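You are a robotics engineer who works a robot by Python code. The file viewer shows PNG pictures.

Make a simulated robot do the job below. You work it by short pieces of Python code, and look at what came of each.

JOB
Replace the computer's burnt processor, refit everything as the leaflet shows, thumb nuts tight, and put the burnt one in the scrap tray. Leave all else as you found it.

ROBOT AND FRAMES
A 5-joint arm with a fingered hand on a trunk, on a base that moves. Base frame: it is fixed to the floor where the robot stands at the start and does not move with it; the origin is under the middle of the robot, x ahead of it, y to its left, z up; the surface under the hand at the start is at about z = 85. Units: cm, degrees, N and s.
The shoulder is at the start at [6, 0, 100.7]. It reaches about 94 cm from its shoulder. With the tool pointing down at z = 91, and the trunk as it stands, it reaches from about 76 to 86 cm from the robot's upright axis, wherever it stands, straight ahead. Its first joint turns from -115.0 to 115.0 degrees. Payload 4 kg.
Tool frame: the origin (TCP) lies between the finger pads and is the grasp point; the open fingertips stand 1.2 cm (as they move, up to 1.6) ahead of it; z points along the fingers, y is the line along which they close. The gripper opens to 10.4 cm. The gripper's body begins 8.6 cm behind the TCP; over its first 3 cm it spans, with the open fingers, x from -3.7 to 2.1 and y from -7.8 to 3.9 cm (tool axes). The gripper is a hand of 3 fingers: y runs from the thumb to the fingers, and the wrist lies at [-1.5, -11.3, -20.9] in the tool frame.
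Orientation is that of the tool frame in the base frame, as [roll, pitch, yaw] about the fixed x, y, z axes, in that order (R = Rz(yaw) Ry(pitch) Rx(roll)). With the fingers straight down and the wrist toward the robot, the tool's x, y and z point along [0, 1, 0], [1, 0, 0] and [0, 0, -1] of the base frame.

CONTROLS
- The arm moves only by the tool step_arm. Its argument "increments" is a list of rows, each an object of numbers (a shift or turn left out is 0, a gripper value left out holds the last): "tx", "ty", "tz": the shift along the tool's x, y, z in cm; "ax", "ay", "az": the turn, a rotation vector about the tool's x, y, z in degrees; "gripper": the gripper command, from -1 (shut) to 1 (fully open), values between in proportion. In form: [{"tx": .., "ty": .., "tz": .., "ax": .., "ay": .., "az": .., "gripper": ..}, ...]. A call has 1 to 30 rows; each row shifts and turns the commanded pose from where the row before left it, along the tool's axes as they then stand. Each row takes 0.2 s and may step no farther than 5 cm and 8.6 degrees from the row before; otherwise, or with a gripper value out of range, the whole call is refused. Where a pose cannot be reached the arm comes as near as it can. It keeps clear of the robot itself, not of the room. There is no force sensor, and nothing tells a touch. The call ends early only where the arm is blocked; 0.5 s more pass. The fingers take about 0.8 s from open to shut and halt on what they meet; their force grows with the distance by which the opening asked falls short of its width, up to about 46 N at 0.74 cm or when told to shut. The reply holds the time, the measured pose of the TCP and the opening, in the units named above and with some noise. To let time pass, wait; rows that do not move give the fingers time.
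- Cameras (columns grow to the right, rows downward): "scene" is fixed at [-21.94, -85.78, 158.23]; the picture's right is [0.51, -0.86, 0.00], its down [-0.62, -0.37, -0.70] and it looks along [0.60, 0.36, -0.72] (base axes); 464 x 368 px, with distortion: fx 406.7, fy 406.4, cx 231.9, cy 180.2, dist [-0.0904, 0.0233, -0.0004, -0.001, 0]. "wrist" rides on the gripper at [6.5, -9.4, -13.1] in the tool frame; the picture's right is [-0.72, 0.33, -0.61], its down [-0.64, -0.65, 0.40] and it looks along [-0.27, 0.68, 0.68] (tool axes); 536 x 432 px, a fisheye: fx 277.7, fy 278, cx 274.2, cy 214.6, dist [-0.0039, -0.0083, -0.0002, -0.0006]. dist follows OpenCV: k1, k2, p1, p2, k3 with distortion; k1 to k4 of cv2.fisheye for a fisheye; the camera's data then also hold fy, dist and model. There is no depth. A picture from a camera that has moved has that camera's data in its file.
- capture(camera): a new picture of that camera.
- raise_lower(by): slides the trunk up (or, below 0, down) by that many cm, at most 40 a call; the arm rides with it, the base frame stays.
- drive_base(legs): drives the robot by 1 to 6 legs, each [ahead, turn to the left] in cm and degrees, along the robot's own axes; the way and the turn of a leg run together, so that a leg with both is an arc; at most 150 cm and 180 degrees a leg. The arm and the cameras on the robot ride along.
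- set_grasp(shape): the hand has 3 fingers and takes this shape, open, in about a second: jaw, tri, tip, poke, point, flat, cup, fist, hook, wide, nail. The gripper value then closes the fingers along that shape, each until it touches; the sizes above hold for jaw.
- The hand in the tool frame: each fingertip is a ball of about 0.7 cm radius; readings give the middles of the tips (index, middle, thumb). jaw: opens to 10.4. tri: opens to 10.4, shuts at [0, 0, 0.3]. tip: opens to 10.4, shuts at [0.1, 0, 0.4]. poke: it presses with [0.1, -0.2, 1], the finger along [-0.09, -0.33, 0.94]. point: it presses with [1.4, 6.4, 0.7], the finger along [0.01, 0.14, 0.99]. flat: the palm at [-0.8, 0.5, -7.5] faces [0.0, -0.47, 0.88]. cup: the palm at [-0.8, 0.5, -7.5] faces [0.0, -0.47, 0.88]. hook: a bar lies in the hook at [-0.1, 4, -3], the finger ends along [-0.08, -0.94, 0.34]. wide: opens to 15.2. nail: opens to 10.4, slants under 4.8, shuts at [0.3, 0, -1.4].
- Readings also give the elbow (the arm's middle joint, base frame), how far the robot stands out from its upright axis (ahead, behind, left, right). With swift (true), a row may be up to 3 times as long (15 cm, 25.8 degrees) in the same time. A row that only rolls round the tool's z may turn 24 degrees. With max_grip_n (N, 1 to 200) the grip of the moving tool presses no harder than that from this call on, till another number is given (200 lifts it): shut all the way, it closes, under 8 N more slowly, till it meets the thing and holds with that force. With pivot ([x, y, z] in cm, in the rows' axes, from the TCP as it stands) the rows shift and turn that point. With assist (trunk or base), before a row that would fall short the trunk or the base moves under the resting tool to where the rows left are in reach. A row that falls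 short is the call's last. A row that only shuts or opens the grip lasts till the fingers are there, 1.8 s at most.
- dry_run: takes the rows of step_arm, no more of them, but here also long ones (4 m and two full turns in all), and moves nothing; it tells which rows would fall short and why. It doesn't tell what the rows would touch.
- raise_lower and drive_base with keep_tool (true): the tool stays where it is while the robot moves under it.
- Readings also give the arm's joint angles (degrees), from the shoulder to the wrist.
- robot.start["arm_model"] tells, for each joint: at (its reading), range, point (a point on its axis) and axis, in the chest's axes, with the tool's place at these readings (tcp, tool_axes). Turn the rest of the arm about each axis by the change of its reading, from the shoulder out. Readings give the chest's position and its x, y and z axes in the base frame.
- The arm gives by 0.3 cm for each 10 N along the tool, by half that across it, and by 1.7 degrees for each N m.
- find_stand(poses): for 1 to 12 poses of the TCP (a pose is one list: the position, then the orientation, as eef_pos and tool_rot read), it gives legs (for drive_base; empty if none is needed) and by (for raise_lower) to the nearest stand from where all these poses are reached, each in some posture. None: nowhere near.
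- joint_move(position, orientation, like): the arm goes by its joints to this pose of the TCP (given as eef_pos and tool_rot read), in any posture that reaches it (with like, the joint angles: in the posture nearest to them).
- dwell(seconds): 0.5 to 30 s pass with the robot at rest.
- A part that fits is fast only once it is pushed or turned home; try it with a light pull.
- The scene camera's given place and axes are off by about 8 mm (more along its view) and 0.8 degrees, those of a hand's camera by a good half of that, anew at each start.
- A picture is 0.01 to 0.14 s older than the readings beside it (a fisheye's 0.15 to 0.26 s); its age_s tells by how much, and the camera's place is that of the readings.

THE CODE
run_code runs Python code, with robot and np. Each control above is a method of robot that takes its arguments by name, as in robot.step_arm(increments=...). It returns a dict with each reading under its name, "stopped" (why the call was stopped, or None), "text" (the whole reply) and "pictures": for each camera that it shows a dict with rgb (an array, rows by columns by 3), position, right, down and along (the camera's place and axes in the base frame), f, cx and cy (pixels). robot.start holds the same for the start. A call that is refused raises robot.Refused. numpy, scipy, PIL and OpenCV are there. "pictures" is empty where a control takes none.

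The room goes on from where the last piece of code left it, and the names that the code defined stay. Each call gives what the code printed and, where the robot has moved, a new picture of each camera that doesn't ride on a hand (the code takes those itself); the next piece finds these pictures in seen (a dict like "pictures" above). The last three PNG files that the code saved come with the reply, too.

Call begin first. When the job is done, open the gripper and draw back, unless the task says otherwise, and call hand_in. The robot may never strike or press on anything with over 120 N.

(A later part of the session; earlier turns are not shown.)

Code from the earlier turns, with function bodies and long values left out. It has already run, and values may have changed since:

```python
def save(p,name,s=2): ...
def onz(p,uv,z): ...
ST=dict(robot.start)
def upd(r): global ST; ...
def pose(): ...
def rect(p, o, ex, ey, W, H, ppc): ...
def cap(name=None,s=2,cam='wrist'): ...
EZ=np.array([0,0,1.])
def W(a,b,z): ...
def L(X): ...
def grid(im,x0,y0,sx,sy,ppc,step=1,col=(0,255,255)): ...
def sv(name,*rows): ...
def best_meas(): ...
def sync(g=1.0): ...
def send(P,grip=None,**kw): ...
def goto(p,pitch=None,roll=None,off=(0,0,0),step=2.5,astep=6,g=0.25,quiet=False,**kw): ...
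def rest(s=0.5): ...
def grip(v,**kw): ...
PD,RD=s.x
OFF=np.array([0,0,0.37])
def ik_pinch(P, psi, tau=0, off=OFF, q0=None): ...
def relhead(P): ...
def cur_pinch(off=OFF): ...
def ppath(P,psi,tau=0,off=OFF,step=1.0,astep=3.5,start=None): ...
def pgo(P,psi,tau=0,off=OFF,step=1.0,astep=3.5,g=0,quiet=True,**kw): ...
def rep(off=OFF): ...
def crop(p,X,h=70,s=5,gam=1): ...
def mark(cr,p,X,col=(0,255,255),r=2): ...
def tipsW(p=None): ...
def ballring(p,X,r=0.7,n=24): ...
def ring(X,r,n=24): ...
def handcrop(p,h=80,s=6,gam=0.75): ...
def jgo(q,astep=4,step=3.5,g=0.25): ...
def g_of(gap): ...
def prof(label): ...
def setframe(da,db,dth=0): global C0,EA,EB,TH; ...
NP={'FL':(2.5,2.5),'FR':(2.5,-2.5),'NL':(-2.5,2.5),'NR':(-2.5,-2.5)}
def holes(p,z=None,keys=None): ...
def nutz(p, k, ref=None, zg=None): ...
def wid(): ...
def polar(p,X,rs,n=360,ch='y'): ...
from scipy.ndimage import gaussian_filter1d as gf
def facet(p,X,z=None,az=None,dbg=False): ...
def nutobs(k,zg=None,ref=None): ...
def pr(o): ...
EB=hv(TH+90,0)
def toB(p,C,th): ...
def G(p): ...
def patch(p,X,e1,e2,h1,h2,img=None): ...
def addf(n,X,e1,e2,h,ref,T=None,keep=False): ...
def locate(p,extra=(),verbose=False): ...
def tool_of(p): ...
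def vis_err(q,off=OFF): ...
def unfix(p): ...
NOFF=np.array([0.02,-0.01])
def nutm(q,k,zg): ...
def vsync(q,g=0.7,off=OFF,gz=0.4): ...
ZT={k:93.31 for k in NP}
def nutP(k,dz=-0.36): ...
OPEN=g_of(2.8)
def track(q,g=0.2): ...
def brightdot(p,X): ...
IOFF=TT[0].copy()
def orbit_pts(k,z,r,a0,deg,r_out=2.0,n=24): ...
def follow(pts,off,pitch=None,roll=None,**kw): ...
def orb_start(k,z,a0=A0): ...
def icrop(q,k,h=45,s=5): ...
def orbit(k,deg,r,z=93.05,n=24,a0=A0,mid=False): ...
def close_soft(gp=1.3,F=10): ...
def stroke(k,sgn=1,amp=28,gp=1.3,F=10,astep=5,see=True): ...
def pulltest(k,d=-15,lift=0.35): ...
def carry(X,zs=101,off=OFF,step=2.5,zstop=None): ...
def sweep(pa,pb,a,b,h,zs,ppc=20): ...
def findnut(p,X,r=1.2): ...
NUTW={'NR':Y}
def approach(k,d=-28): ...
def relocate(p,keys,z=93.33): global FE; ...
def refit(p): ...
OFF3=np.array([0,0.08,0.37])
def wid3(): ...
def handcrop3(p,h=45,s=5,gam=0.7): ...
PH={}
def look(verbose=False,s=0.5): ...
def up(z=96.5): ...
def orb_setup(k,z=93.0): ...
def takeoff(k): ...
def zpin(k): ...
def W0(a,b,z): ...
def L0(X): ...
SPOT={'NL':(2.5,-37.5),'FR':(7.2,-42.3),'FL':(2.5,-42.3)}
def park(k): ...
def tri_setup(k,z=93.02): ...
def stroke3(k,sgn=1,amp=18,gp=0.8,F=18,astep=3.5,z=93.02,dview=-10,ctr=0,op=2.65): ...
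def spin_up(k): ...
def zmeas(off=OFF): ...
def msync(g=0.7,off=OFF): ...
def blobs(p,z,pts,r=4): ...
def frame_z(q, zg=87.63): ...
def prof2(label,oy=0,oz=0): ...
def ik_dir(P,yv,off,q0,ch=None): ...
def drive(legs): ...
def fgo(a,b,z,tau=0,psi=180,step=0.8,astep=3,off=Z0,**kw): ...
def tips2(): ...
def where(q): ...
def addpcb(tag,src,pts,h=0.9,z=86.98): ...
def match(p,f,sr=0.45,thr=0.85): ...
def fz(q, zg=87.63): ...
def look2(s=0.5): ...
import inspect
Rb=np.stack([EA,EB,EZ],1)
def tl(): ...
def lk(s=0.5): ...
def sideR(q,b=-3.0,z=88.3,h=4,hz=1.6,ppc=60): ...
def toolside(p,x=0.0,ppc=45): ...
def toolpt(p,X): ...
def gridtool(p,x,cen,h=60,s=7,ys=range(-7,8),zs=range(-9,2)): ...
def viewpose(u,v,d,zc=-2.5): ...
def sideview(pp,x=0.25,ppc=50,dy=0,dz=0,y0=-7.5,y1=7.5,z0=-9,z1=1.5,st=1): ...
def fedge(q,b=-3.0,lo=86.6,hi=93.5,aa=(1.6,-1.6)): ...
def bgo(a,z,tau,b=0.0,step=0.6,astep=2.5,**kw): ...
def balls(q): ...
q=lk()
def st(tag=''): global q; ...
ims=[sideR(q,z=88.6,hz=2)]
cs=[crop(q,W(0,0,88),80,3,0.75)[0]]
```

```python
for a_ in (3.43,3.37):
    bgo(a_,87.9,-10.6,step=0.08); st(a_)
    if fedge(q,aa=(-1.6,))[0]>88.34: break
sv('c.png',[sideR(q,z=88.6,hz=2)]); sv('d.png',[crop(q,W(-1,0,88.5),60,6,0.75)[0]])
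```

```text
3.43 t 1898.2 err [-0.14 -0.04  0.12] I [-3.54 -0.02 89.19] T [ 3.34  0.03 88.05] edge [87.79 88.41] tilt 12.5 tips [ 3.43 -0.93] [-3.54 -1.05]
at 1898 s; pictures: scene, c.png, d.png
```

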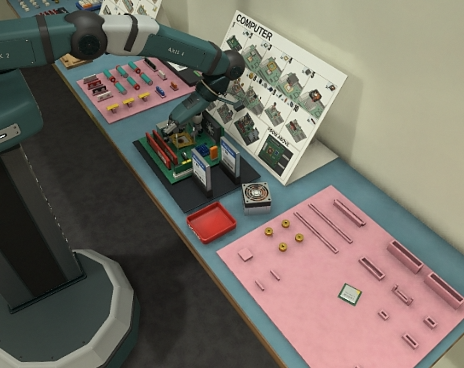

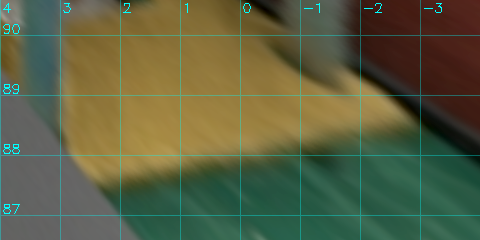

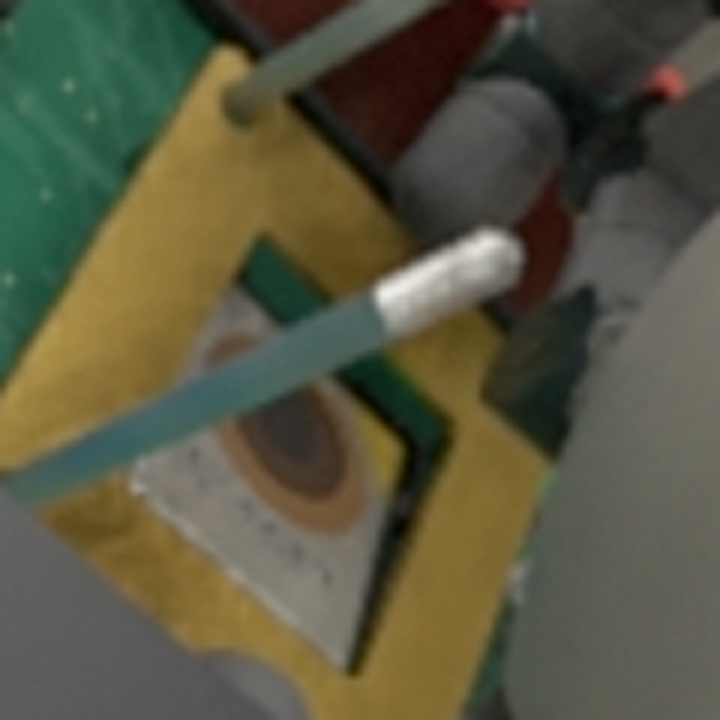

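```python
bgo(3.7,87.98,-10.8,step=0.15); grip(g_of(5.75),max_grip_n=12); st('released')
bgo(3.9,89.2,-10.8,step=0.4); bgo(3.8,93,-6,step=1.0); bgo(2,102,0,step=1.5); st('clear')
goto(W(-5,0,106),180,85,astep=8); goto(W(-3,0,104),PD,RD,astep=8)
drive([[8.2,0]])
q=look(True)
for sh in('point','poke'):
    upd(robot.set_grasp(shape=sh)); rest(); print(sh,ST['fingertips']); pp=cap(); save(pp,sh+'.png',1.5)
```

```text
released t 1900.2 err [-0.28 -0.03  0.1 ] I [-3.51  0.04 89.1 ] T [ 3.44 -0.04 87.88] edge [87.77 88.19] tilt 8.5 tips [ 3.5  -0.74] [-3.56 -0.83]
clear t 1905.0 err [-0.25  0.2  -0.03] I [ -5.25   0.27 101.7 ] T [  1.99   0.25 101.69] edge [87.43 87.41] tilt -0.4 tips [ 3.5  -0.74] [-3.74 -0.74]
at [ -5.18  -0.01 105.96] err [-0.18 -0.01 -0.04] rerr [ 0.01 -0.27  0.11] q [-75.3  25.  109.6  45.7  85. ] gap 5.73
at [ -3.11   0.05 103.92] err [-0.11  0.05 -0.08] rerr [ 0.01 -0.2  -0.16] q [-78.6  20.5 127.3  -4.9  -0.3] gap 5.73
shoulder [-51.12   0.11 122.44] heading -89.71
corr [ 0.13  0.05  0.04 -0.15] n 35
point [[1.35, 6.38, -0.03], [-0.94, -0.67, -5.73], [1.78, 3.05, -2.72]]
poke [[0.17, 0.1, 0.25], [-0.89, -0.3, -4.56], [0.77, -0.35, -4.14]]
at 1919 s; pictures: scene, point.png, poke.png
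```

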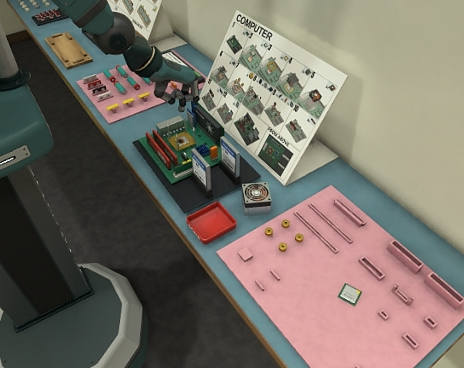

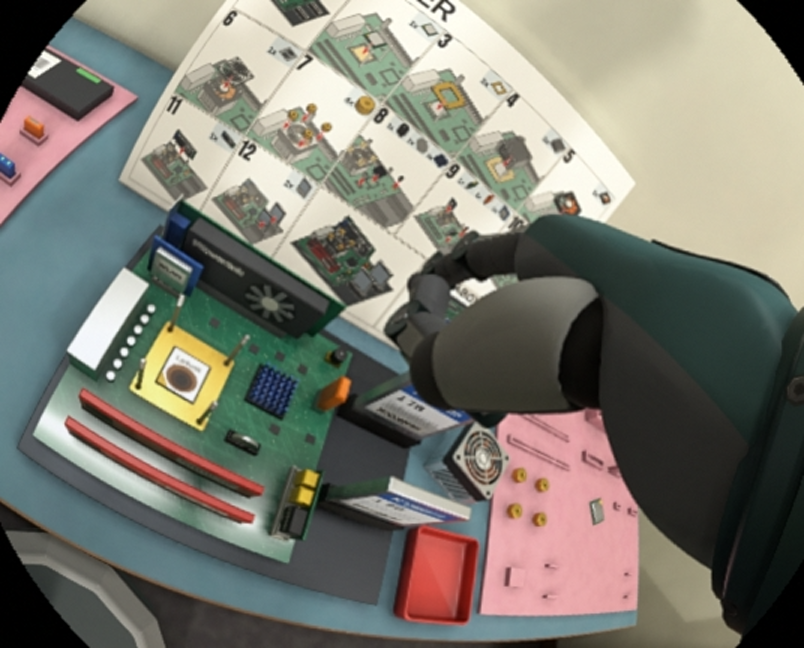

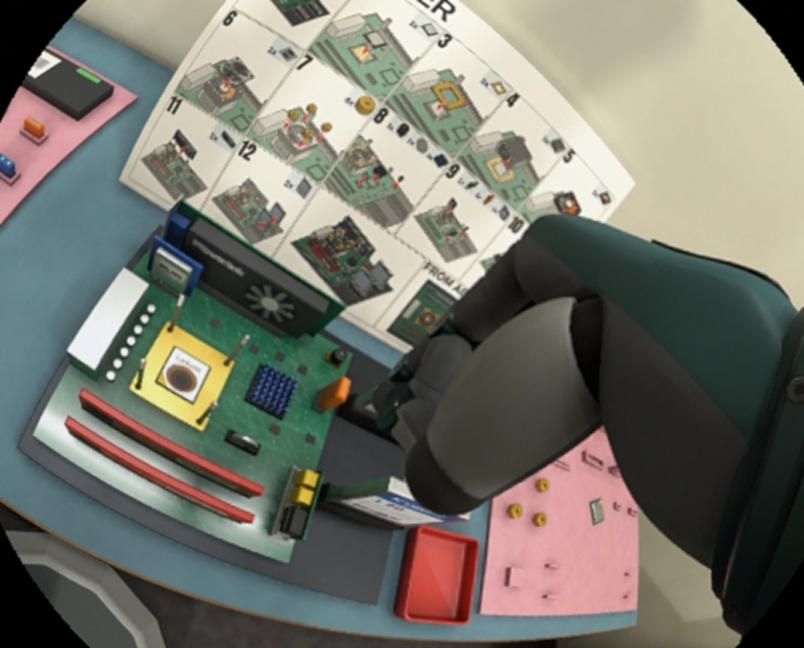

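```python
for i in range(3): q=look(); track(q,0.4)
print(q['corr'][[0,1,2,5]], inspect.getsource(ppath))
upd(robot.set_grasp(shape='tip')); grip(1.0,max_grip_n=200); rest(); print(ST['fingertips'])
IB=np.array(ST['fingertips'][0])
pgo(W(0,-3.1,102),0,10,off=IB,step=1.5); pgo(W(0,-3.1,94),0,10,off=IB,step=1.2)
q=look(); print(vis_err(q,IB),balls(q)); save(q,'d.png',2)
```

```text
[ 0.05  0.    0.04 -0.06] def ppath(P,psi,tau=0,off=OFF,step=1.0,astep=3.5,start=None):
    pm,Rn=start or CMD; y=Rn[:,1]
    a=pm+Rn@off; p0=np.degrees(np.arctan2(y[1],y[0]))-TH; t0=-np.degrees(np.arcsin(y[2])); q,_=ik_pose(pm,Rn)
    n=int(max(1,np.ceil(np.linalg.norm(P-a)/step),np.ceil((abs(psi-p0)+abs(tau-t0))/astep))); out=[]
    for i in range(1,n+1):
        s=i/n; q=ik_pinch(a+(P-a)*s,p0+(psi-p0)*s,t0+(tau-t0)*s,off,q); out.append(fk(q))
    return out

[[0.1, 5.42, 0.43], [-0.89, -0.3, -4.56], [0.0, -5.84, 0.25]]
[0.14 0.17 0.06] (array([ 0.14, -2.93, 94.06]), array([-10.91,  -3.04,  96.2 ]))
at 1927 s; pictures: scene, d.png
```

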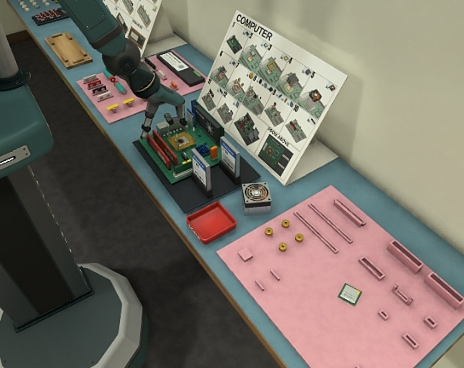

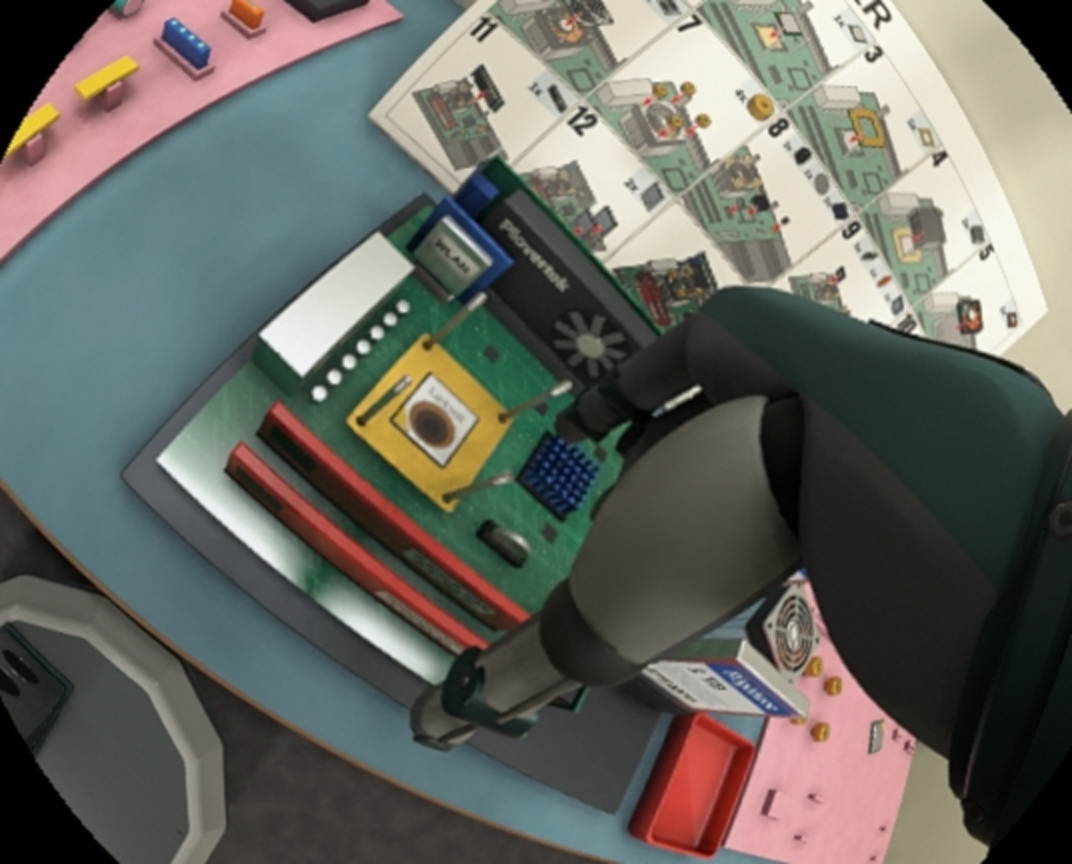

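```python
def frontN(q,a=-3.0,z=88.6,h=4,hz=2,ppc=60):
    im=rect(q,W(a,h,z+hz),-EB,-EZ,2*h,2*hz,ppc); im=(255*(im/255.)**0.75).astype(np.uint8)
    return grid(im,h,z+hz,-1,-1,ppc,1)
def sideL(q,b=3.0,z=88.6,h=4,hz=2,ppc=60): return sideR(q,b,z,h,hz,ppc)
vsync(q,0.7,IB)
pgo(W(0,-3.1,90.5),0,10,off=IB,step=1.0); q=look(); print(vsync(q,0.6,IB))
pgo(W(0,-3.1,88.6),0,10,off=IB,step=0.6); q=look(); print(vsync(q,0.6,IB),balls(q)); ims=[frontN(q)]
for z in(88.2,88.0,87.8):
    pgo(W(0,-3.1,z),0,10,off=IB,step=0.2); q=look(); print(z,vis_err(q,IB),balls(q),ST['fingertips'][0]); ims.append(frontN(q))
sv('c.png',ims[:2],ims[2:]); sv('d.png',[crop(q,W(0,0,88),80,4,0.75)[0]])
```

```text
[ 0.05 -0.01  0.13]
[ 0.11 -0.06  0.16] (array([ 0.11, -3.16, 88.76]), array([-10.95,  -3.25,  90.91]))
88.2 [0.04 0.01 0.03] (array([ 0.04, -3.09, 88.23]), array([-11.02,  -3.19,  90.35])) [0.1, 5.42, 0.43]
88.0 [-0.01  0.06  0.01] (array([ 0.36, -3.15, 88.06]), array([-11.07,  -3.14,  90.13])) [-0.02, 5.77, 0.32]
87.8 [-0.    0.1   0.05] (array([ 0.53, -3.14, 87.97]), array([-11.07,  -3.11,  89.96])) [-0.05, 5.93, 0.23]
at 1939 s; pictures: scene, c.png, d.png
```

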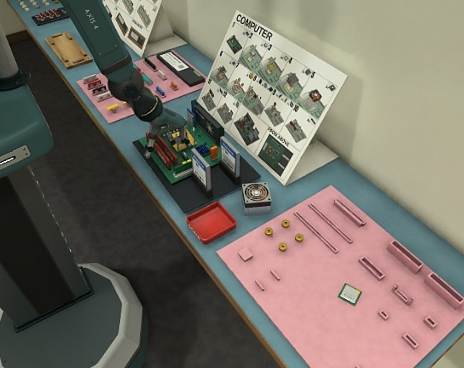

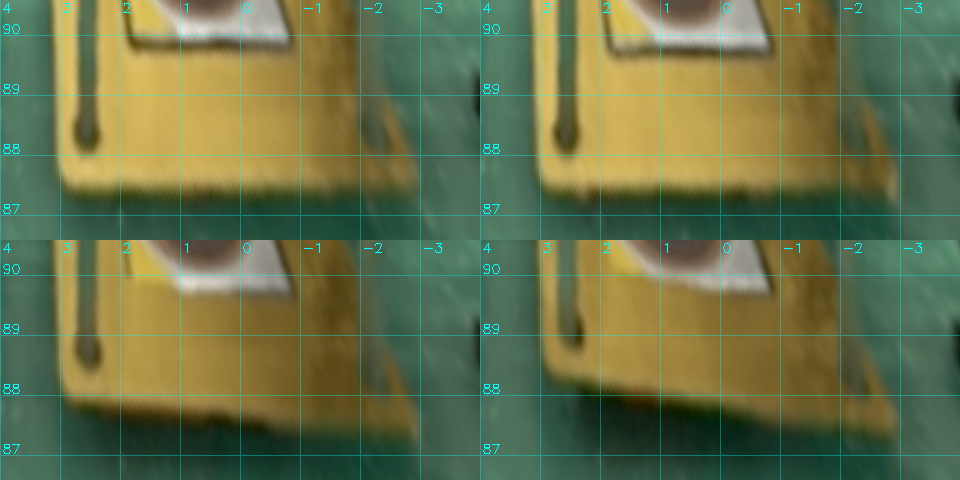

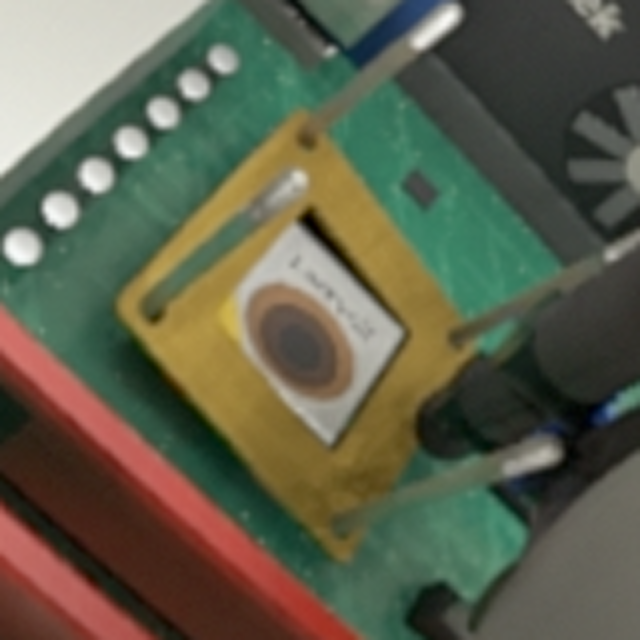

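```python
ims=[]
for z in(87.55,87.3):
    pgo(W(0,-3.0,z),0,10,off=IB,step=0.15); q=look(); print(z,vis_err(q,IB),balls(q),ST['fingertips'][0]); ims.append(frontN(q))
pgo(W(0,-3.05,89.2),0,10,off=IB,step=0.4); q=look(); ims.append(frontN(q)); print(balls(q))
rest(2); q=look(); ims.append(frontN(q))
sv('c.png',ims[:2],ims[2:]); sv('d.png',[crop(q,W(0,0,88),80,4,0.75)[0]])
```

```text
87.55 [-0.01  0.05  0.22] (array([ 0.52, -2.99, 87.9 ]), array([-11.09,  -3.04,  89.79])) [0.05, 5.92, 0.21]
87.3 [0.02 0.05 0.44] (array([ 0.63, -2.97, 88.  ]), array([-11.08,  -3.02,  89.66])) [0.06, 5.98, 0.08]
(array([ 0.29, -3.09, 89.23]), array([-11.09,  -3.15,  91.23]))
at 1946 s; pictures: scene, c.png, d.png
```

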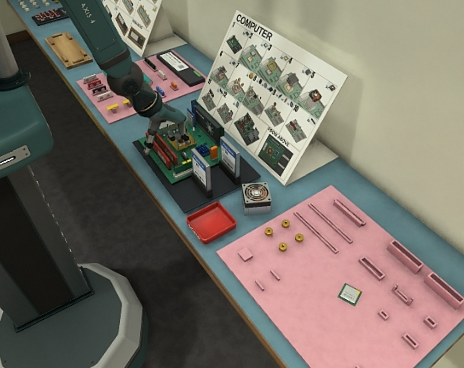

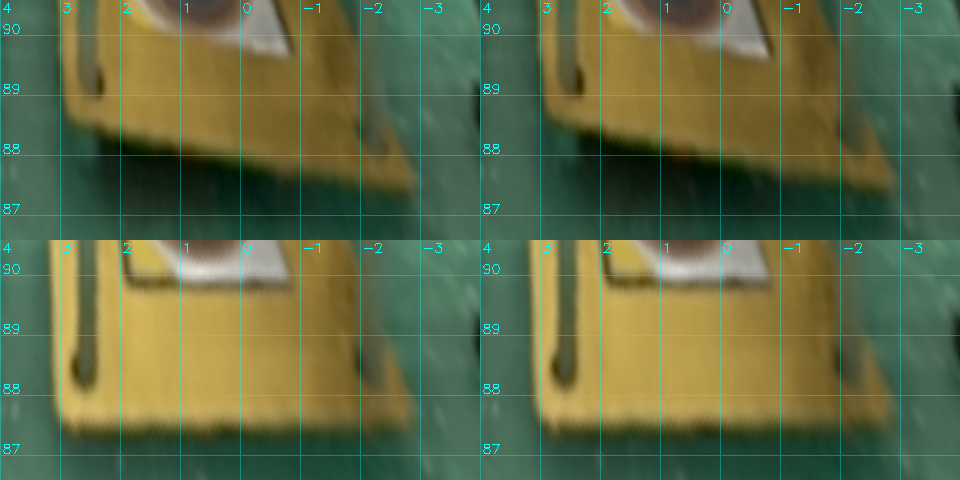

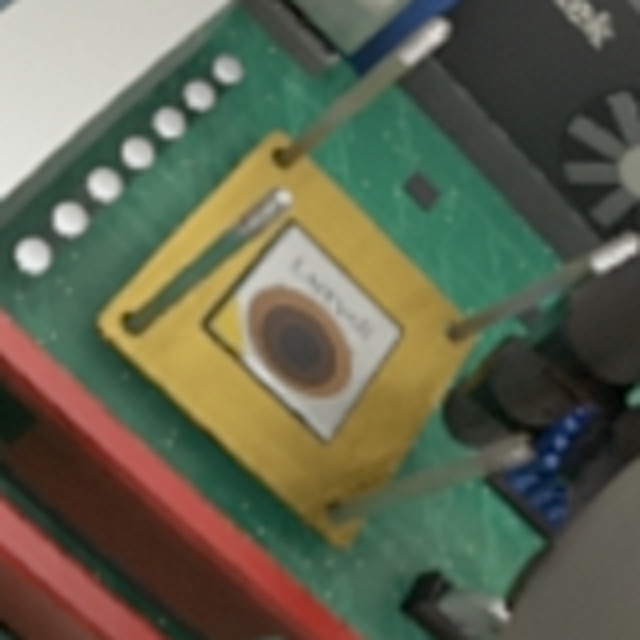

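```python
pgo(W(0,-3.1,103),0,10,off=IB,step=1.5); goto(W(-2,-3,104),PD,RD,quiet=True)
upd(robot.set_grasp(shape='nail')); grip(g_of(0.4),max_grip_n=15); rest(); print(ST['fingertips'])
drive([[14.3,0]])
NB=(np.array(ST['fingertips'][0])+np.array(ST['fingertips'][2]))/2; NB=np.array([0.3,0,-1.47])
pgo(W(0.1,-3.75,103),0,0,off=NB,step=2.0)
for i in range(3): q=look(); track(q,0.5)
print(q['corr'][[0,1,2,5]],vsync(q,0.7,NB)); print(Rb.T@pose()[1])
pgo(W(0.1,-3.75,95),0,0,off=NB,step=1.5); q=look(); print(vsync(q,0.7,NB),balls(q)); save(q,'d.png',2)
```

```text
[[0.41, 1.01, -1.25], [-0.93, -0.37, -4.72], [0.25, -1.72, -1.5]]
shoulder [-51.04 -14.24 122.48] heading -89.88
[ 0.02  0.05 -0.07  0.03] [-0.02 -0.14  0.19]
[[-0.    1.    0.  ]
 [ 0.99  0.    0.11]
 [ 0.11  0.   -0.99]]
[ 0.06  0.17 -0.08] (array([ 1.16, -3.62, 94.71]), array([-0.87, -3.59, 94.92]))
at 1967 s; pictures: scene, d.png
```

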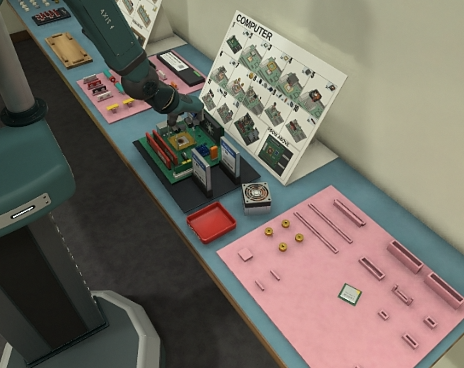

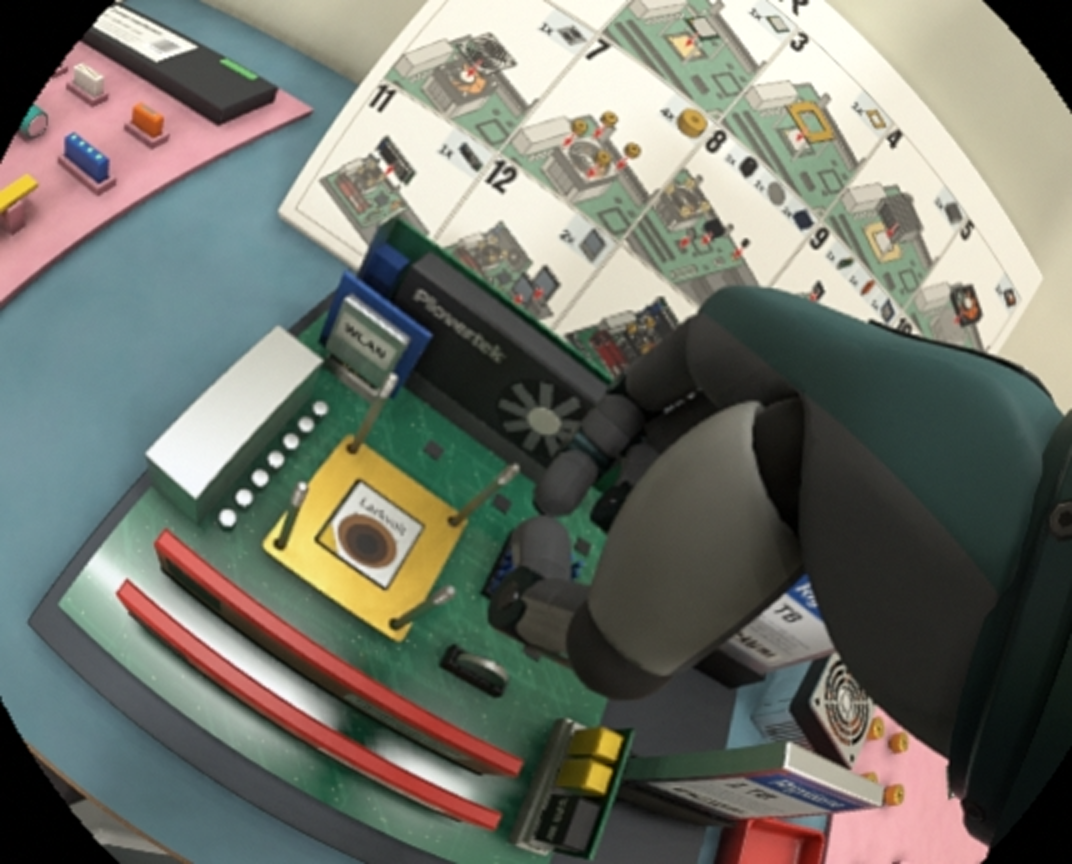

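```python
def sn(tag='',off=None):
    global q
    off=NB if off is None else off
    q=look(); B=balls(q); ft=np.array(ST['fingertips']); print(tag,'t',ST['time'],'err',vis_err(q,off),'I',B[0],'T',B[1],'tips',ft[0],ft[2],'corr',q['corr'][:2]); return q
pgo(W(-0.05,-3.75,90.5),0,-2,off=NB,step=0.8); sn('mid'); vsync(q,0.5,NB)
pgo(W(-0.05,-3.72,88.6),0,-2,off=NB,step=0.5); sn('low'); vsync(q,0.5,NB)
pgo(W(-0.05,-3.72,87.98),0,-2,off=NB,step=0.2); sn('down'); ims=[frontN(q)]
pgo(W(-0.05,-3.3,87.98),0,-2,off=NB,step=0.15); sn('in'); ims.append(frontN(q))
sv('c.png',ims); sv('d.png',[crop(q,W(0,-1,88),90,4,0.6)[0]])
```

```text
mid t 1969.0 err [ 0.07  0.12 -0.03] I [ 1.03 -3.68 90.28] T [-1.01 -3.64 90.43] tips [ 0.23  1.   -1.26] [ 0.29 -1.03 -1.47] corr [ 0.05 -0.15]
low t 1970.6 err [0.02 0.08 0.05] I [ 0.97 -3.68 88.46] T [-1.06 -3.65 88.61] tips [ 0.23  1.   -1.26] [ 0.29 -1.03 -1.47] corr [-0.01 -0.04]
down t 1972.2 err [-0.05 -0.02 -0.02] I [ 0.9  -3.78 87.78] T [-1.13 -3.75 87.93] tips [ 0.23  1.   -1.26] [ 0.29 -1.03 -1.47] corr [ 0.19 -0.01]
in t 1973.5 err [-0.02 -0.2   0.01] I [ 0.94 -3.54 87.81] T [-1.12 -3.58 87.99] tips [ 0.23  1.   -1.26] [ 0.22 -1.05 -1.51] corr [ 0.02 -0.05]
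at 1974 s; pictures: scene, c.png, d.png
```

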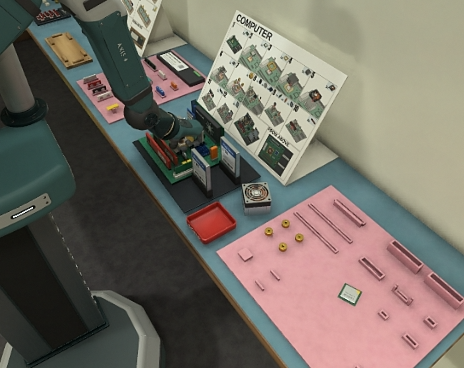

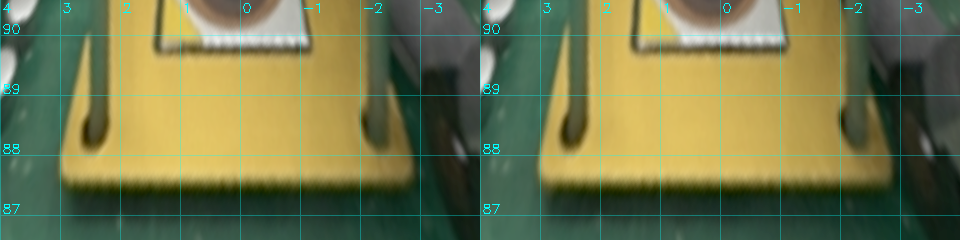

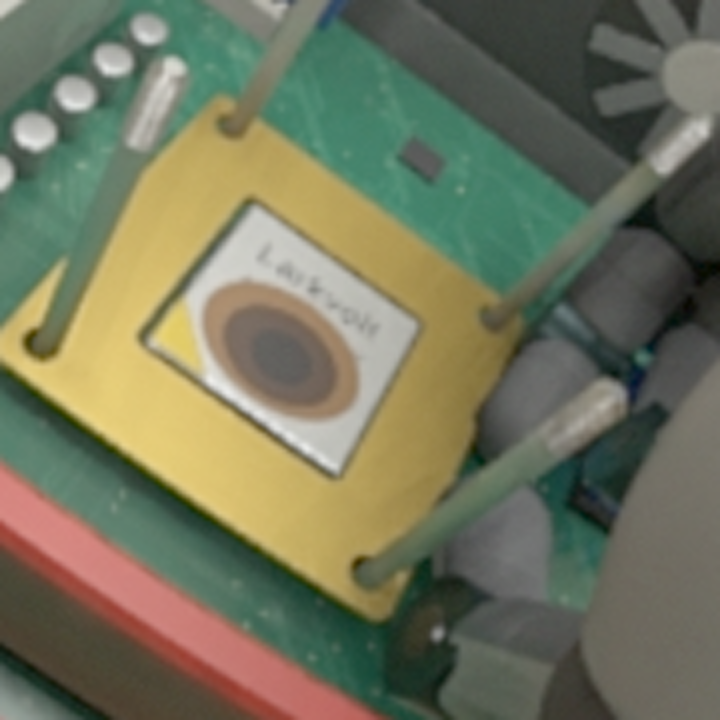

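```python
ims=[]
for z in(88.3,88.6,88.95,89.25):
    pgo(W(-0.05,-3.3,z),0,-2,off=NB,step=0.12); sn(z); ims.append(frontN(q))
sv('c.png',ims[:2],ims[2:]); sv('d.png',[crop(q,W(0,-1,88),90,4,0.6)[0]])
```

```text
88.3 t 1975.2 err [-0.03 -0.14 -0.02] I [ 0.81 -3.52 88.27] T [-1.18 -3.51 88.29] tips [ 0.21  0.88 -1.45] [ 0.24 -1.1  -1.53] corr [-0.03 -0.06]
88.6 t 1976.7 err [-0.08 -0.15 -0.15] I [ 0.75 -3.38 88.28] T [-1.14 -3.6  88.41] tips [ 0.34  0.88 -1.27] [ 0.15 -1.01 -1.48] corr [ 0.01 -0.04]
88.95 t 1978.2 err [-0.06 -0.15 -0.08] I [ 0.82 -3.49 88.8 ] T [-1.11 -3.6  88.83] tips [ 0.25  0.92 -1.38] [ 0.15 -1.01 -1.48] corr [ 0.09 -0.07]
89.25 t 1979.6 err [-0.14 -0.19 -0.07] I [ 0.81 -3.49 89.11] T [-1.06 -3.4  89.16] tips [ 0.28  0.99 -1.37] [ 0.39 -0.87 -1.47] corr [ 0.05 -0.07]
at 1980 s; pictures: scene, c.png, d.png
```

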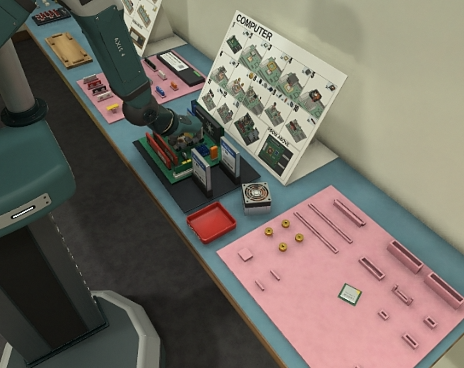

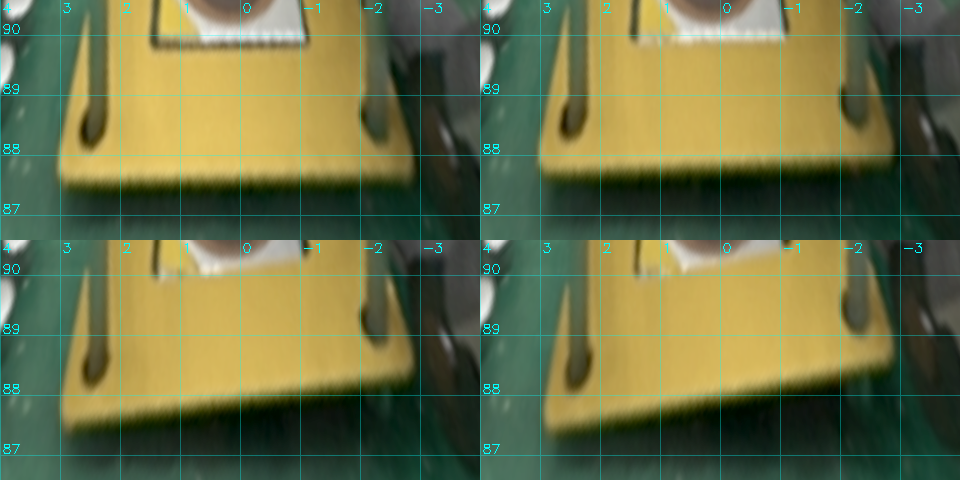

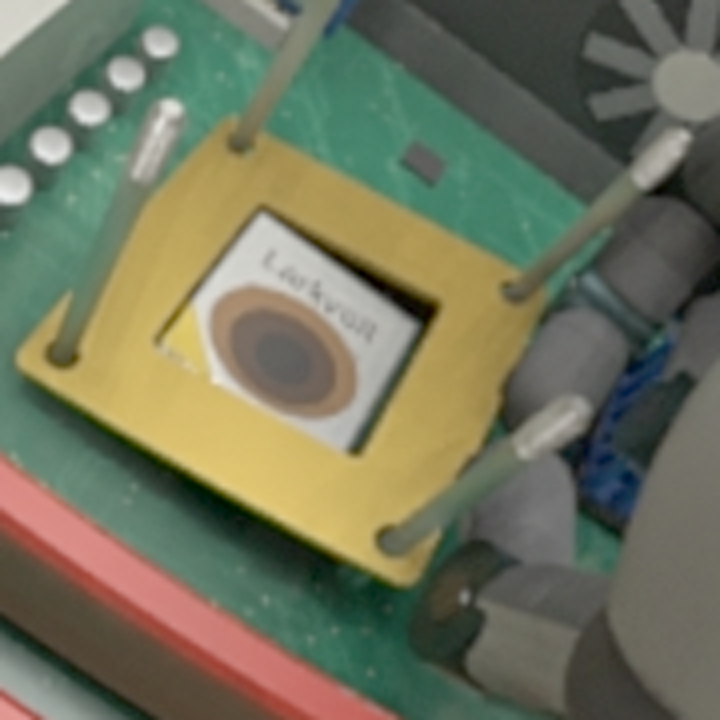

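```python
ims=[]
for z in(89.55,89.9):
    pgo(W(-0.05,-3.3,z),0,-2,off=NB,step=0.12); sn(z); ims.append(frontN(q))
sv('c.png',ims); sv('d.png',[crop(q,W(0,-1,88),90,4,0.6)[0]])
```

```text
89.55 t 1981.0 err [-0.12 -0.21 -0.28] I [ 0.76 -3.36 89.2 ] T [-1.17 -3.56 89.32] tips [ 0.43  0.92 -1.35] [ 0.26 -1.   -1.56] corr [ 0.01 -0.15]
89.9 t 1982.4 err [-0.07 -0.16 -0.47] I [ 0.82 -3.37 89.26] T [-1.18 -3.45 89.29] tips [ 0.36  0.93 -1.26] [ 0.3  -1.06 -1.36] corr [ 0.01 -0.03]
at 1982 s; pictures: scene, c.png, d.png
```

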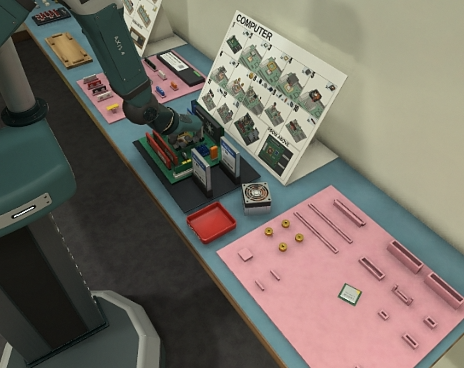

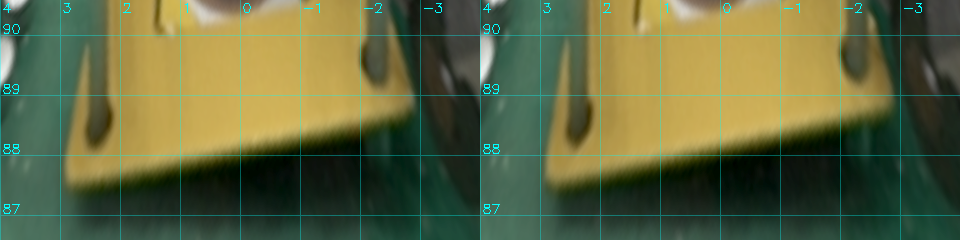

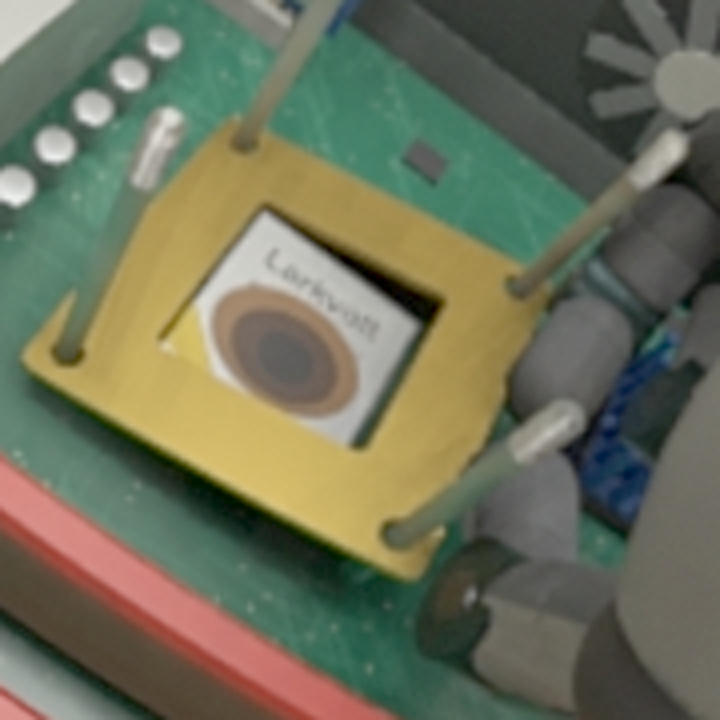

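```python
pgo(W(-0.05,-3.4,89.45),0,-2,off=NB,step=0.25); pgo(W(-0.05,-4.0,89.4),0,-2,off=NB,step=0.2); sn('out'); ims=[frontN(q)]
def ftilt(q,a=-3.0,bs=(1.7,-1.4),lo=86.9,hi=89.5):
    out=[]
    for b in bs:
        A=rect(q,W(a,b+0.3,hi),-EB,-EZ,0.6,hi-lo,50).astype(float).mean(1); g=-np.gradient(gf(A[:,0],2)); out.append(hi-(g.argmax()+.5)/50)
    return np.round(out,2),round(np.degrees(np.arctan((out[1]-out[0])/(bs[0]-bs[1]))),1)
print(ftilt(q))
if ftilt(q)[1]>8:
    pgo(W(-0.05,-4.1,98),0,0,off=NB,step=1.5)
    upd(robot.set_grasp(shape='tri')); 
    drive([[-13.9,0]])
    pgo(W(0.2,-0.5,98),0,0,step=3.0,grip=g_of(6.25),max_grip_n=20); q=look(); print(q['corr'][[0,1,2,5]],ST['time'],ftilt(q),ST['fingertips']); ims.append(frontN(q))
sv('c.png',ims); save(q,'d.png',2)
```

```text
out t 1985.0 err [-0.07  0.01  0.  ] I [ 0.79 -3.97 89.27] T [-1.15 -4.11 89.31] tips [ 0.3   0.91 -1.3 ] [ 0.17 -1.03 -1.43] corr [ 0.1 -0.1]
(array([87.49, 87.51]), np.float64(0.4))
at 1985 s; pictures: scene, c.png, d.png
```

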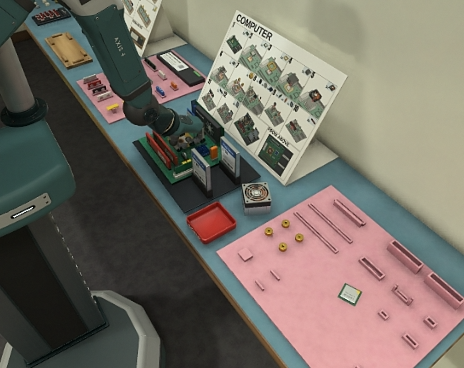

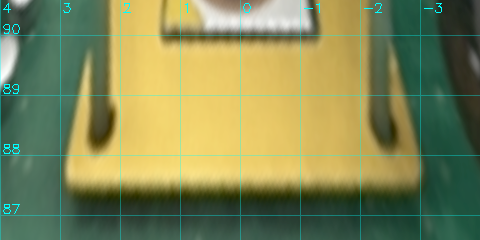

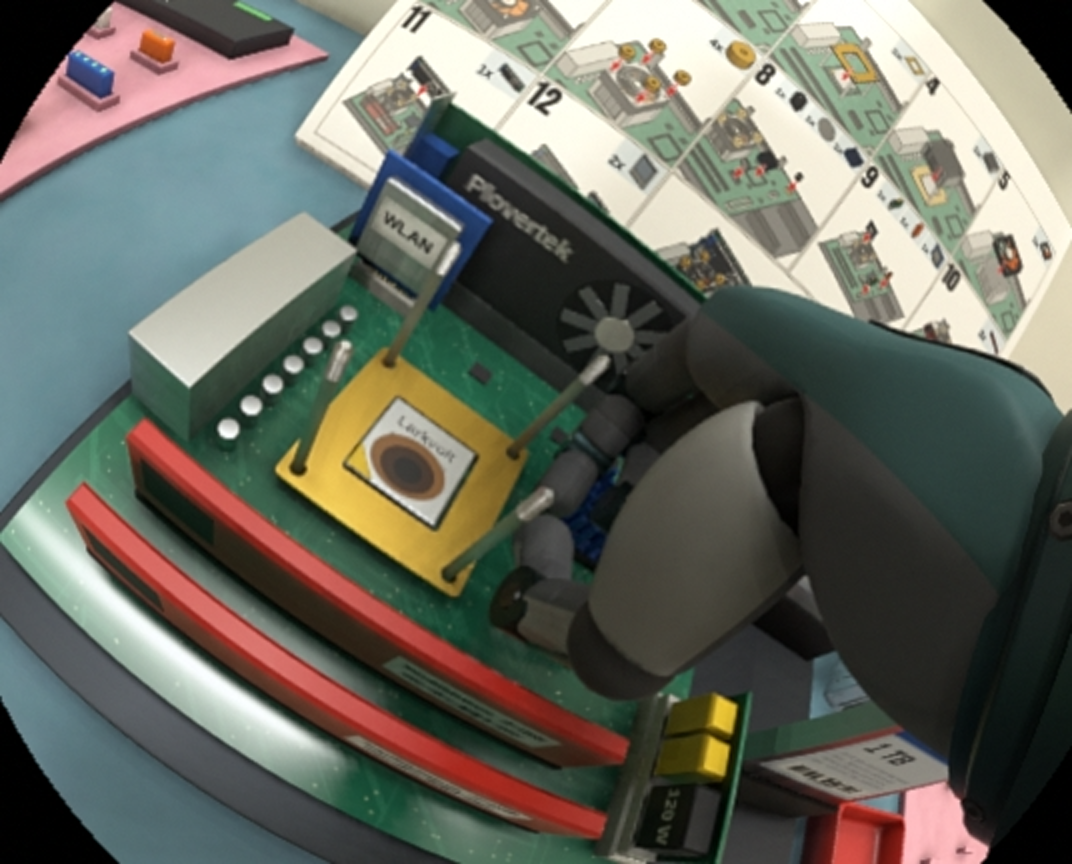

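```python
def hook(ztop=89.65):
    pgo(W(-0.05,-3.75,88.6),0,-2,off=NB,step=0.4); pgo(W(-0.05,-3.72,88.0),0,-2,off=NB,step=0.2)
    pgo(W(-0.05,-3.35,88.0),0,-2,off=NB,step=0.15); pgo(W(-0.05,-3.33,ztop),0,-2,off=NB,step=0.15); sn('hooked'); print(ftilt(q))
hook(); ims=[frontN(q)]
pgo(W(-0.05,-4.0,89.85),0,-2,off=NB,step=0.15); sn('out'); print(ftilt(q)); ims.append(frontN(q))
sv('c.png',ims)
```

```text
hooked t 1991.0 err [-0.15 -0.08 -0.02] I [ 0.72 -3.39 89.49] T [-1.19 -3.4  89.64] tips [ 0.3   0.91 -1.3 ] [ 0.32 -0.99 -1.51] corr [ 0.03 -0.07]
(array([87.47, 87.47]), np.float64(0.0))
out t 1993.4 err [-0.22 -0.24  0.07] I [ 0.65 -4.22 89.79] T [-1.26 -4.22 89.92] tips [ 0.3   0.91 -1.3 ] [ 0.32 -0.99 -1.51] corr [-0.1  -0.14]
(array([87.47, 87.47]), np.float64(0.0))
at 1993 s; pictures: scene, c.png
```

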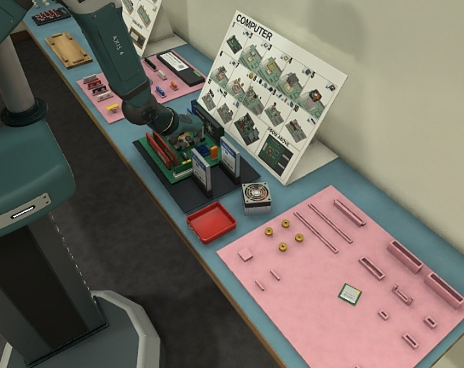

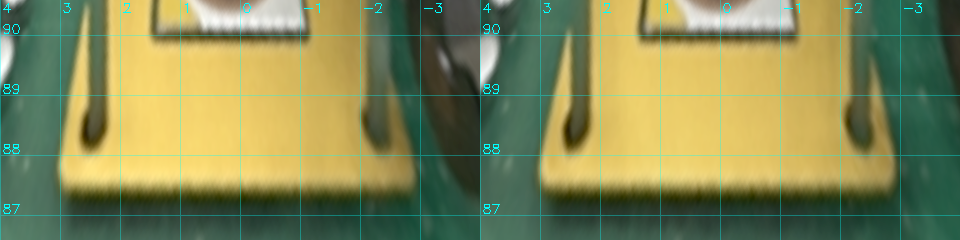

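```python
def hook(ztop=89.65,bi=-3.28):
    pgo(W(-0.05,-3.75,88.6),0,-2,off=NB,step=0.4); sn('low'); vsync(q,0.7,NB)
    pgo(W(-0.05,-3.72,87.98),0,-2,off=NB,step=0.2); sn('down')
    pgo(W(-0.05,bi,87.98),0,-2,off=NB,step=0.15); sn('in')
    pgo(W(-0.05,bi,88.6),0,-2,off=NB,step=0.12); sn('mid'); print(ftilt(q))
    pgo(W(-0.05,bi,ztop),0,-2,off=NB,step=0.15); sn('hooked'); print(ftilt(q))
vsync(q,0.6,NB); hook(); ims=[frontN(q)]
if ftilt(q)[1]>8:
    pgo(W(-0.05,-4.0,89.85),0,-2,off=NB,step=0.15); sn('out'); print(ftilt(q)); ims.append(frontN(q))
sv('c.png',ims)
```

```text
low t 1995.0 err [-0.17  0.04  0.05] I [ 0.7  -3.68 88.52] T [-1.21 -3.69 88.65] tips [ 0.3   0.91 -1.3 ] [ 0.32 -0.99 -1.51] corr [-0.03 -0.09]
down t 1996.6 err [-0.03  0.02  0.02] I [ 0.83 -3.68 87.86] T [-1.08 -3.69 88.  ] tips [ 0.3   0.91 -1.3 ] [ 0.32 -0.99 -1.51] corr [ 0.01 -0.06]
in t 1998.0 err [ 0.05 -0.18  0.04] I [ 0.91 -3.44 87.88] T [-1.04 -3.57 87.97] tips [ 0.3   0.91 -1.3 ] [ 0.19 -1.04 -1.47] corr [ 0.07 -0.15]
mid t 2000.1 err [ 0.01 -0.16 -0.2 ] I [ 0.9  -3.45 88.25] T [-1.08 -3.54 88.36] tips [ 0.27  0.94 -1.29] [ 0.19 -1.04 -1.47] corr [-0.09 -0.05]
(array([87.61, 87.73]), np.float64(2.2))
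hooked t 2002.3 err [ 0.03 -0.17 -0.34] I [ 0.93 -3.46 89.16] T [-1.06 -3.56 89.27] tips [ 0.27  0.94 -1.29] [ 0.19 -1.04 -1.47] corr [ 0.01 -0.01]
(array([87.73, 88.41]), np.float64(12.4))
out t 2004.3 err [-0.06 -0.06 -0.07] I [ 0.78 -4.01 89.73] T [-1.1  -4.1  89.78] tips [ 0.35  0.89 -1.39] [ 0.27 -0.99 -1.51] corr [ 0.04 -0.1 ]
(array([87.49, 87.51]), np.float64(0.4))
at 2004 s; pictures: scene, c.png
```

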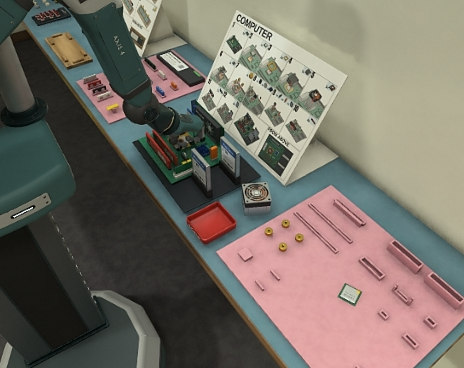

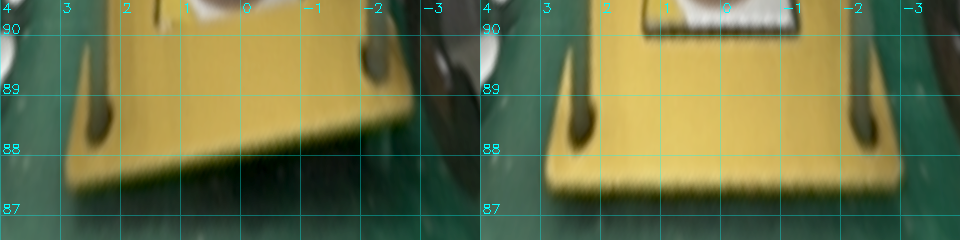

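```python
pgo(W(-0.05,-4.1,98),0,0,off=NB,step=1.5); pgo(W(-8,-6,112),0,0,off=NB,step=3)
for sh in('wide','flat','cup','hook'):
    upd(robot.set_grasp(shape=sh)); print(sh,1,ST['fingertips'],ST['finger_gap'])
    for v in(0.5,0.0,-0.3,-0.6,-1):
        grip(v,max_grip_n=20); print('   ',v,ST['fingertips'],ST['finger_gap'])
upd(robot.set_grasp(shape='tip'))
```

```text
wide 1 [[0.27, 7.64, -1.06], [-1.14, 8.18, -1.27], [-0.06, -7.98, -1.24]] 14.68
    0.5 [[0.59, 6.29, -0.07], [-1.09, 6.34, 0.06], [-0.07, -6.39, -0.13]] 11.45
    0.0 [[0.66, 4.37, 0.35], [-1.09, 4.4, 0.38], [-0.02, -4.35, 0.29]] 7.57
    -0.3 [[0.55, 3.38, 0.35], [-1.07, 3.19, 0.38], [0.01, -3.41, 0.23]] 5.21
    -0.6 [[0.62, 2.25, 0.46], [-1.07, 2.14, 0.43], [-0.03, -2.36, 0.31]] 2.97
    -1 [[0.65, 0.32, 0.44], [-1.14, 0.16, 0.3], [0.03, -0.48, 0.15]] 0.0
flat 1 [[1.21, 9.13, -1.95], [-1.01, 10.26, -1.52], [4.28, 5.48, -4.59]] 9.61
    0.5 [[1.02, 9.59, -2.5], [-1.17, 10.57, -1.89], [3.93, 5.63, -4.68]] 9.61
    0.0 [[1.02, 9.59, -2.5], [-1.17, 10.57, -1.89], [3.93, 5.63, -4.68]] 9.61
    -0.3 [[1.02, 9.59, -2.5], [-1.17, 10.57, -1.89], [3.93, 5.63, -4.68]] 9.61
    -0.6 [[1.02, 9.59, -2.5], [-1.17, 10.57, -1.89], [3.93, 5.63, -4.68]] 9.61
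    -1 [[1.02, 9.59, -2.5], [-1.17, 10.57, -1.89], [3.93, 5.63, -4.68]] 9.61
cup 1 [[1.84, 9.85, -2.8], [-1.03, 10.93, -2.2], [5.05, 4.44, -3.81]] 6.0
    0.5 [[1.85, 9.06, -1.93], [-0.99, 9.95, -1.2], [5.36, 4.05, -3.49]] 5.45
    0.0 [[1.62, 8.4, -1.44], [-0.96, 9.39, -0.71], [5.25, 3.95, -3.55]] 3.03
    -0.3 [[1.61, 7.52, -0.68], [-0.97, 8.25, 0.06], [5.08, 4.26, -3.6]] 1.81
    -0.6 [[1.54, 6.82, -0.34], [-0.98, 7.6, 0.31], [5.43, 4.02, -3.45]] 1.14
    -1 [[1.15, 4.33, 0.06], [-0.99, 4.72, 0.95], [5.43, 4.02, -3.45]] 0.0
hook 1 [[0.77, 3.49, -1.62], [-1.02, 3.92, -0.92], [4.78, 4.83, -4.21]] 4.02
    0.5 [[0.72, 1.89, -2.49], [-0.97, 2.18, -2.02], [4.54, 5.0, -4.21]] 2.86
    0.0 [[0.73, 1.06, -3.28], [-0.97, 1.22, -2.9], [4.66, 4.94, -4.23]] 1.96
    -0.3 [[0.71, 0.75, -3.96], [-1.02, 0.73, -3.62], [4.61, 5.02, -4.13]] 1.38
    -0.6 [[0.72, 0.48, -4.53], [-0.96, 0.63, -4.18], [4.65, 5.02, -4.22]] 0.84
    -1 [[0.66, 0.41, -5.5], [-1.01, 0.36, -5.28], [3.87, 5.28, -4.33]] 0.02
at 2058 s; pictures: scene
```

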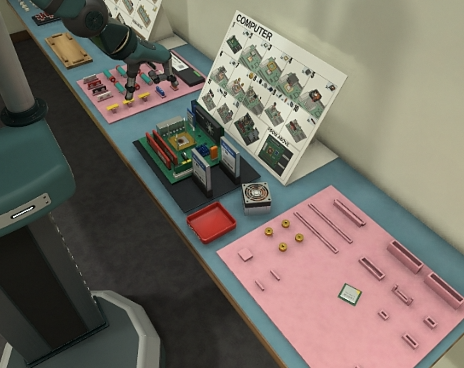

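```python
print(NUTW,{k:L(v) for k,v in NUTW.items()},NP,NOFF,ZT,OPEN,IOFF,OFF3,PH,SPOT)
```

```text
{'NR': array([ 33.24, -67.82,  87.06]), 'NL': array([ 29.37, -65.69,  86.95]), 'FR': array([ 31.34, -72.06,  86.95]), 'FL': array([ 27.16, -70.14,  86.95])} {'NR': array([  6.39, -36.74,  87.06]), 'NL': array([  1.98, -36.52,  86.95]), 'FR': array([  6.54, -41.38,  86.95]), 'FL': array([  1.95, -41.5 ,  86.95])} {'FL': (2.5, 2.5), 'FR': (2.5, -2.5), 'NL': (-2.5, 2.5), 'NR': (-2.5, -2.5)} [ 0.02 -0.01] {'FL': 93.58487403542769, 'FR': 93.59483148575006, 'NL': 93.59941246805295, 'NR': 93.60850435145373} -0.46153846153846156 [0.02 4.48 0.42] [0.   0.08 0.37] {'NL': -5.6, 'FR': -1.3, 'FL': -9.9} {'NL': (2.5, -37.5), 'FR': (7.2, -42.3), 'FL': (2.5, -42.3)}
at 2058 s; pictures: none, as the robot has not moved
```

```python
grip(g_of(2.8),max_grip_n=15)
goto(W(-6,-8,104),PD,RD,off=OFF,quiet=True); drive([[-13.7,0]])
X=NUTW['NL'].copy(); X[2]=0
carry(X+[0,0,92],zs=103); rest(); sync(0.6); pn=cap(); Xn=onz(pn,findnut(pn,X+[0,0,86.95]),86.95); print(L(Xn),L(NUTW['NL'])); rep()
goto([Xn[0],Xn[1],89],off=OFF,step=1,g=0.4); rest(); pn2=cap(); Xn2=onz(pn2,findnut(pn2,X+[0,0,86.95]),86.95); print(L(Xn2))
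save(pn2,'a.png',2)
```

```text
shoulder [-51.03  -0.25 122.38] heading -89.63
[  1.85 -36.57  86.95] [  1.98 -36.52  86.95]
at [  1.71 -36.48  92.02] err [-0.11  0.02  0.01] rerr [ 0.08 -0.06  0.08] gap 2.89 tips [0.02 2.08 0.42] [-0.04 -2.26  0.36]
at [  1.73 -36.61  89.09] err [-0.12 -0.04  0.09] rerr [ 0.08 -0.14  0.1 ] q [-53.7  56.5  90.6  -3.9  -0.4] gap 2.89
[  1.9  -36.53  86.95]
at 2073 s; pictures: scene, a.png
```

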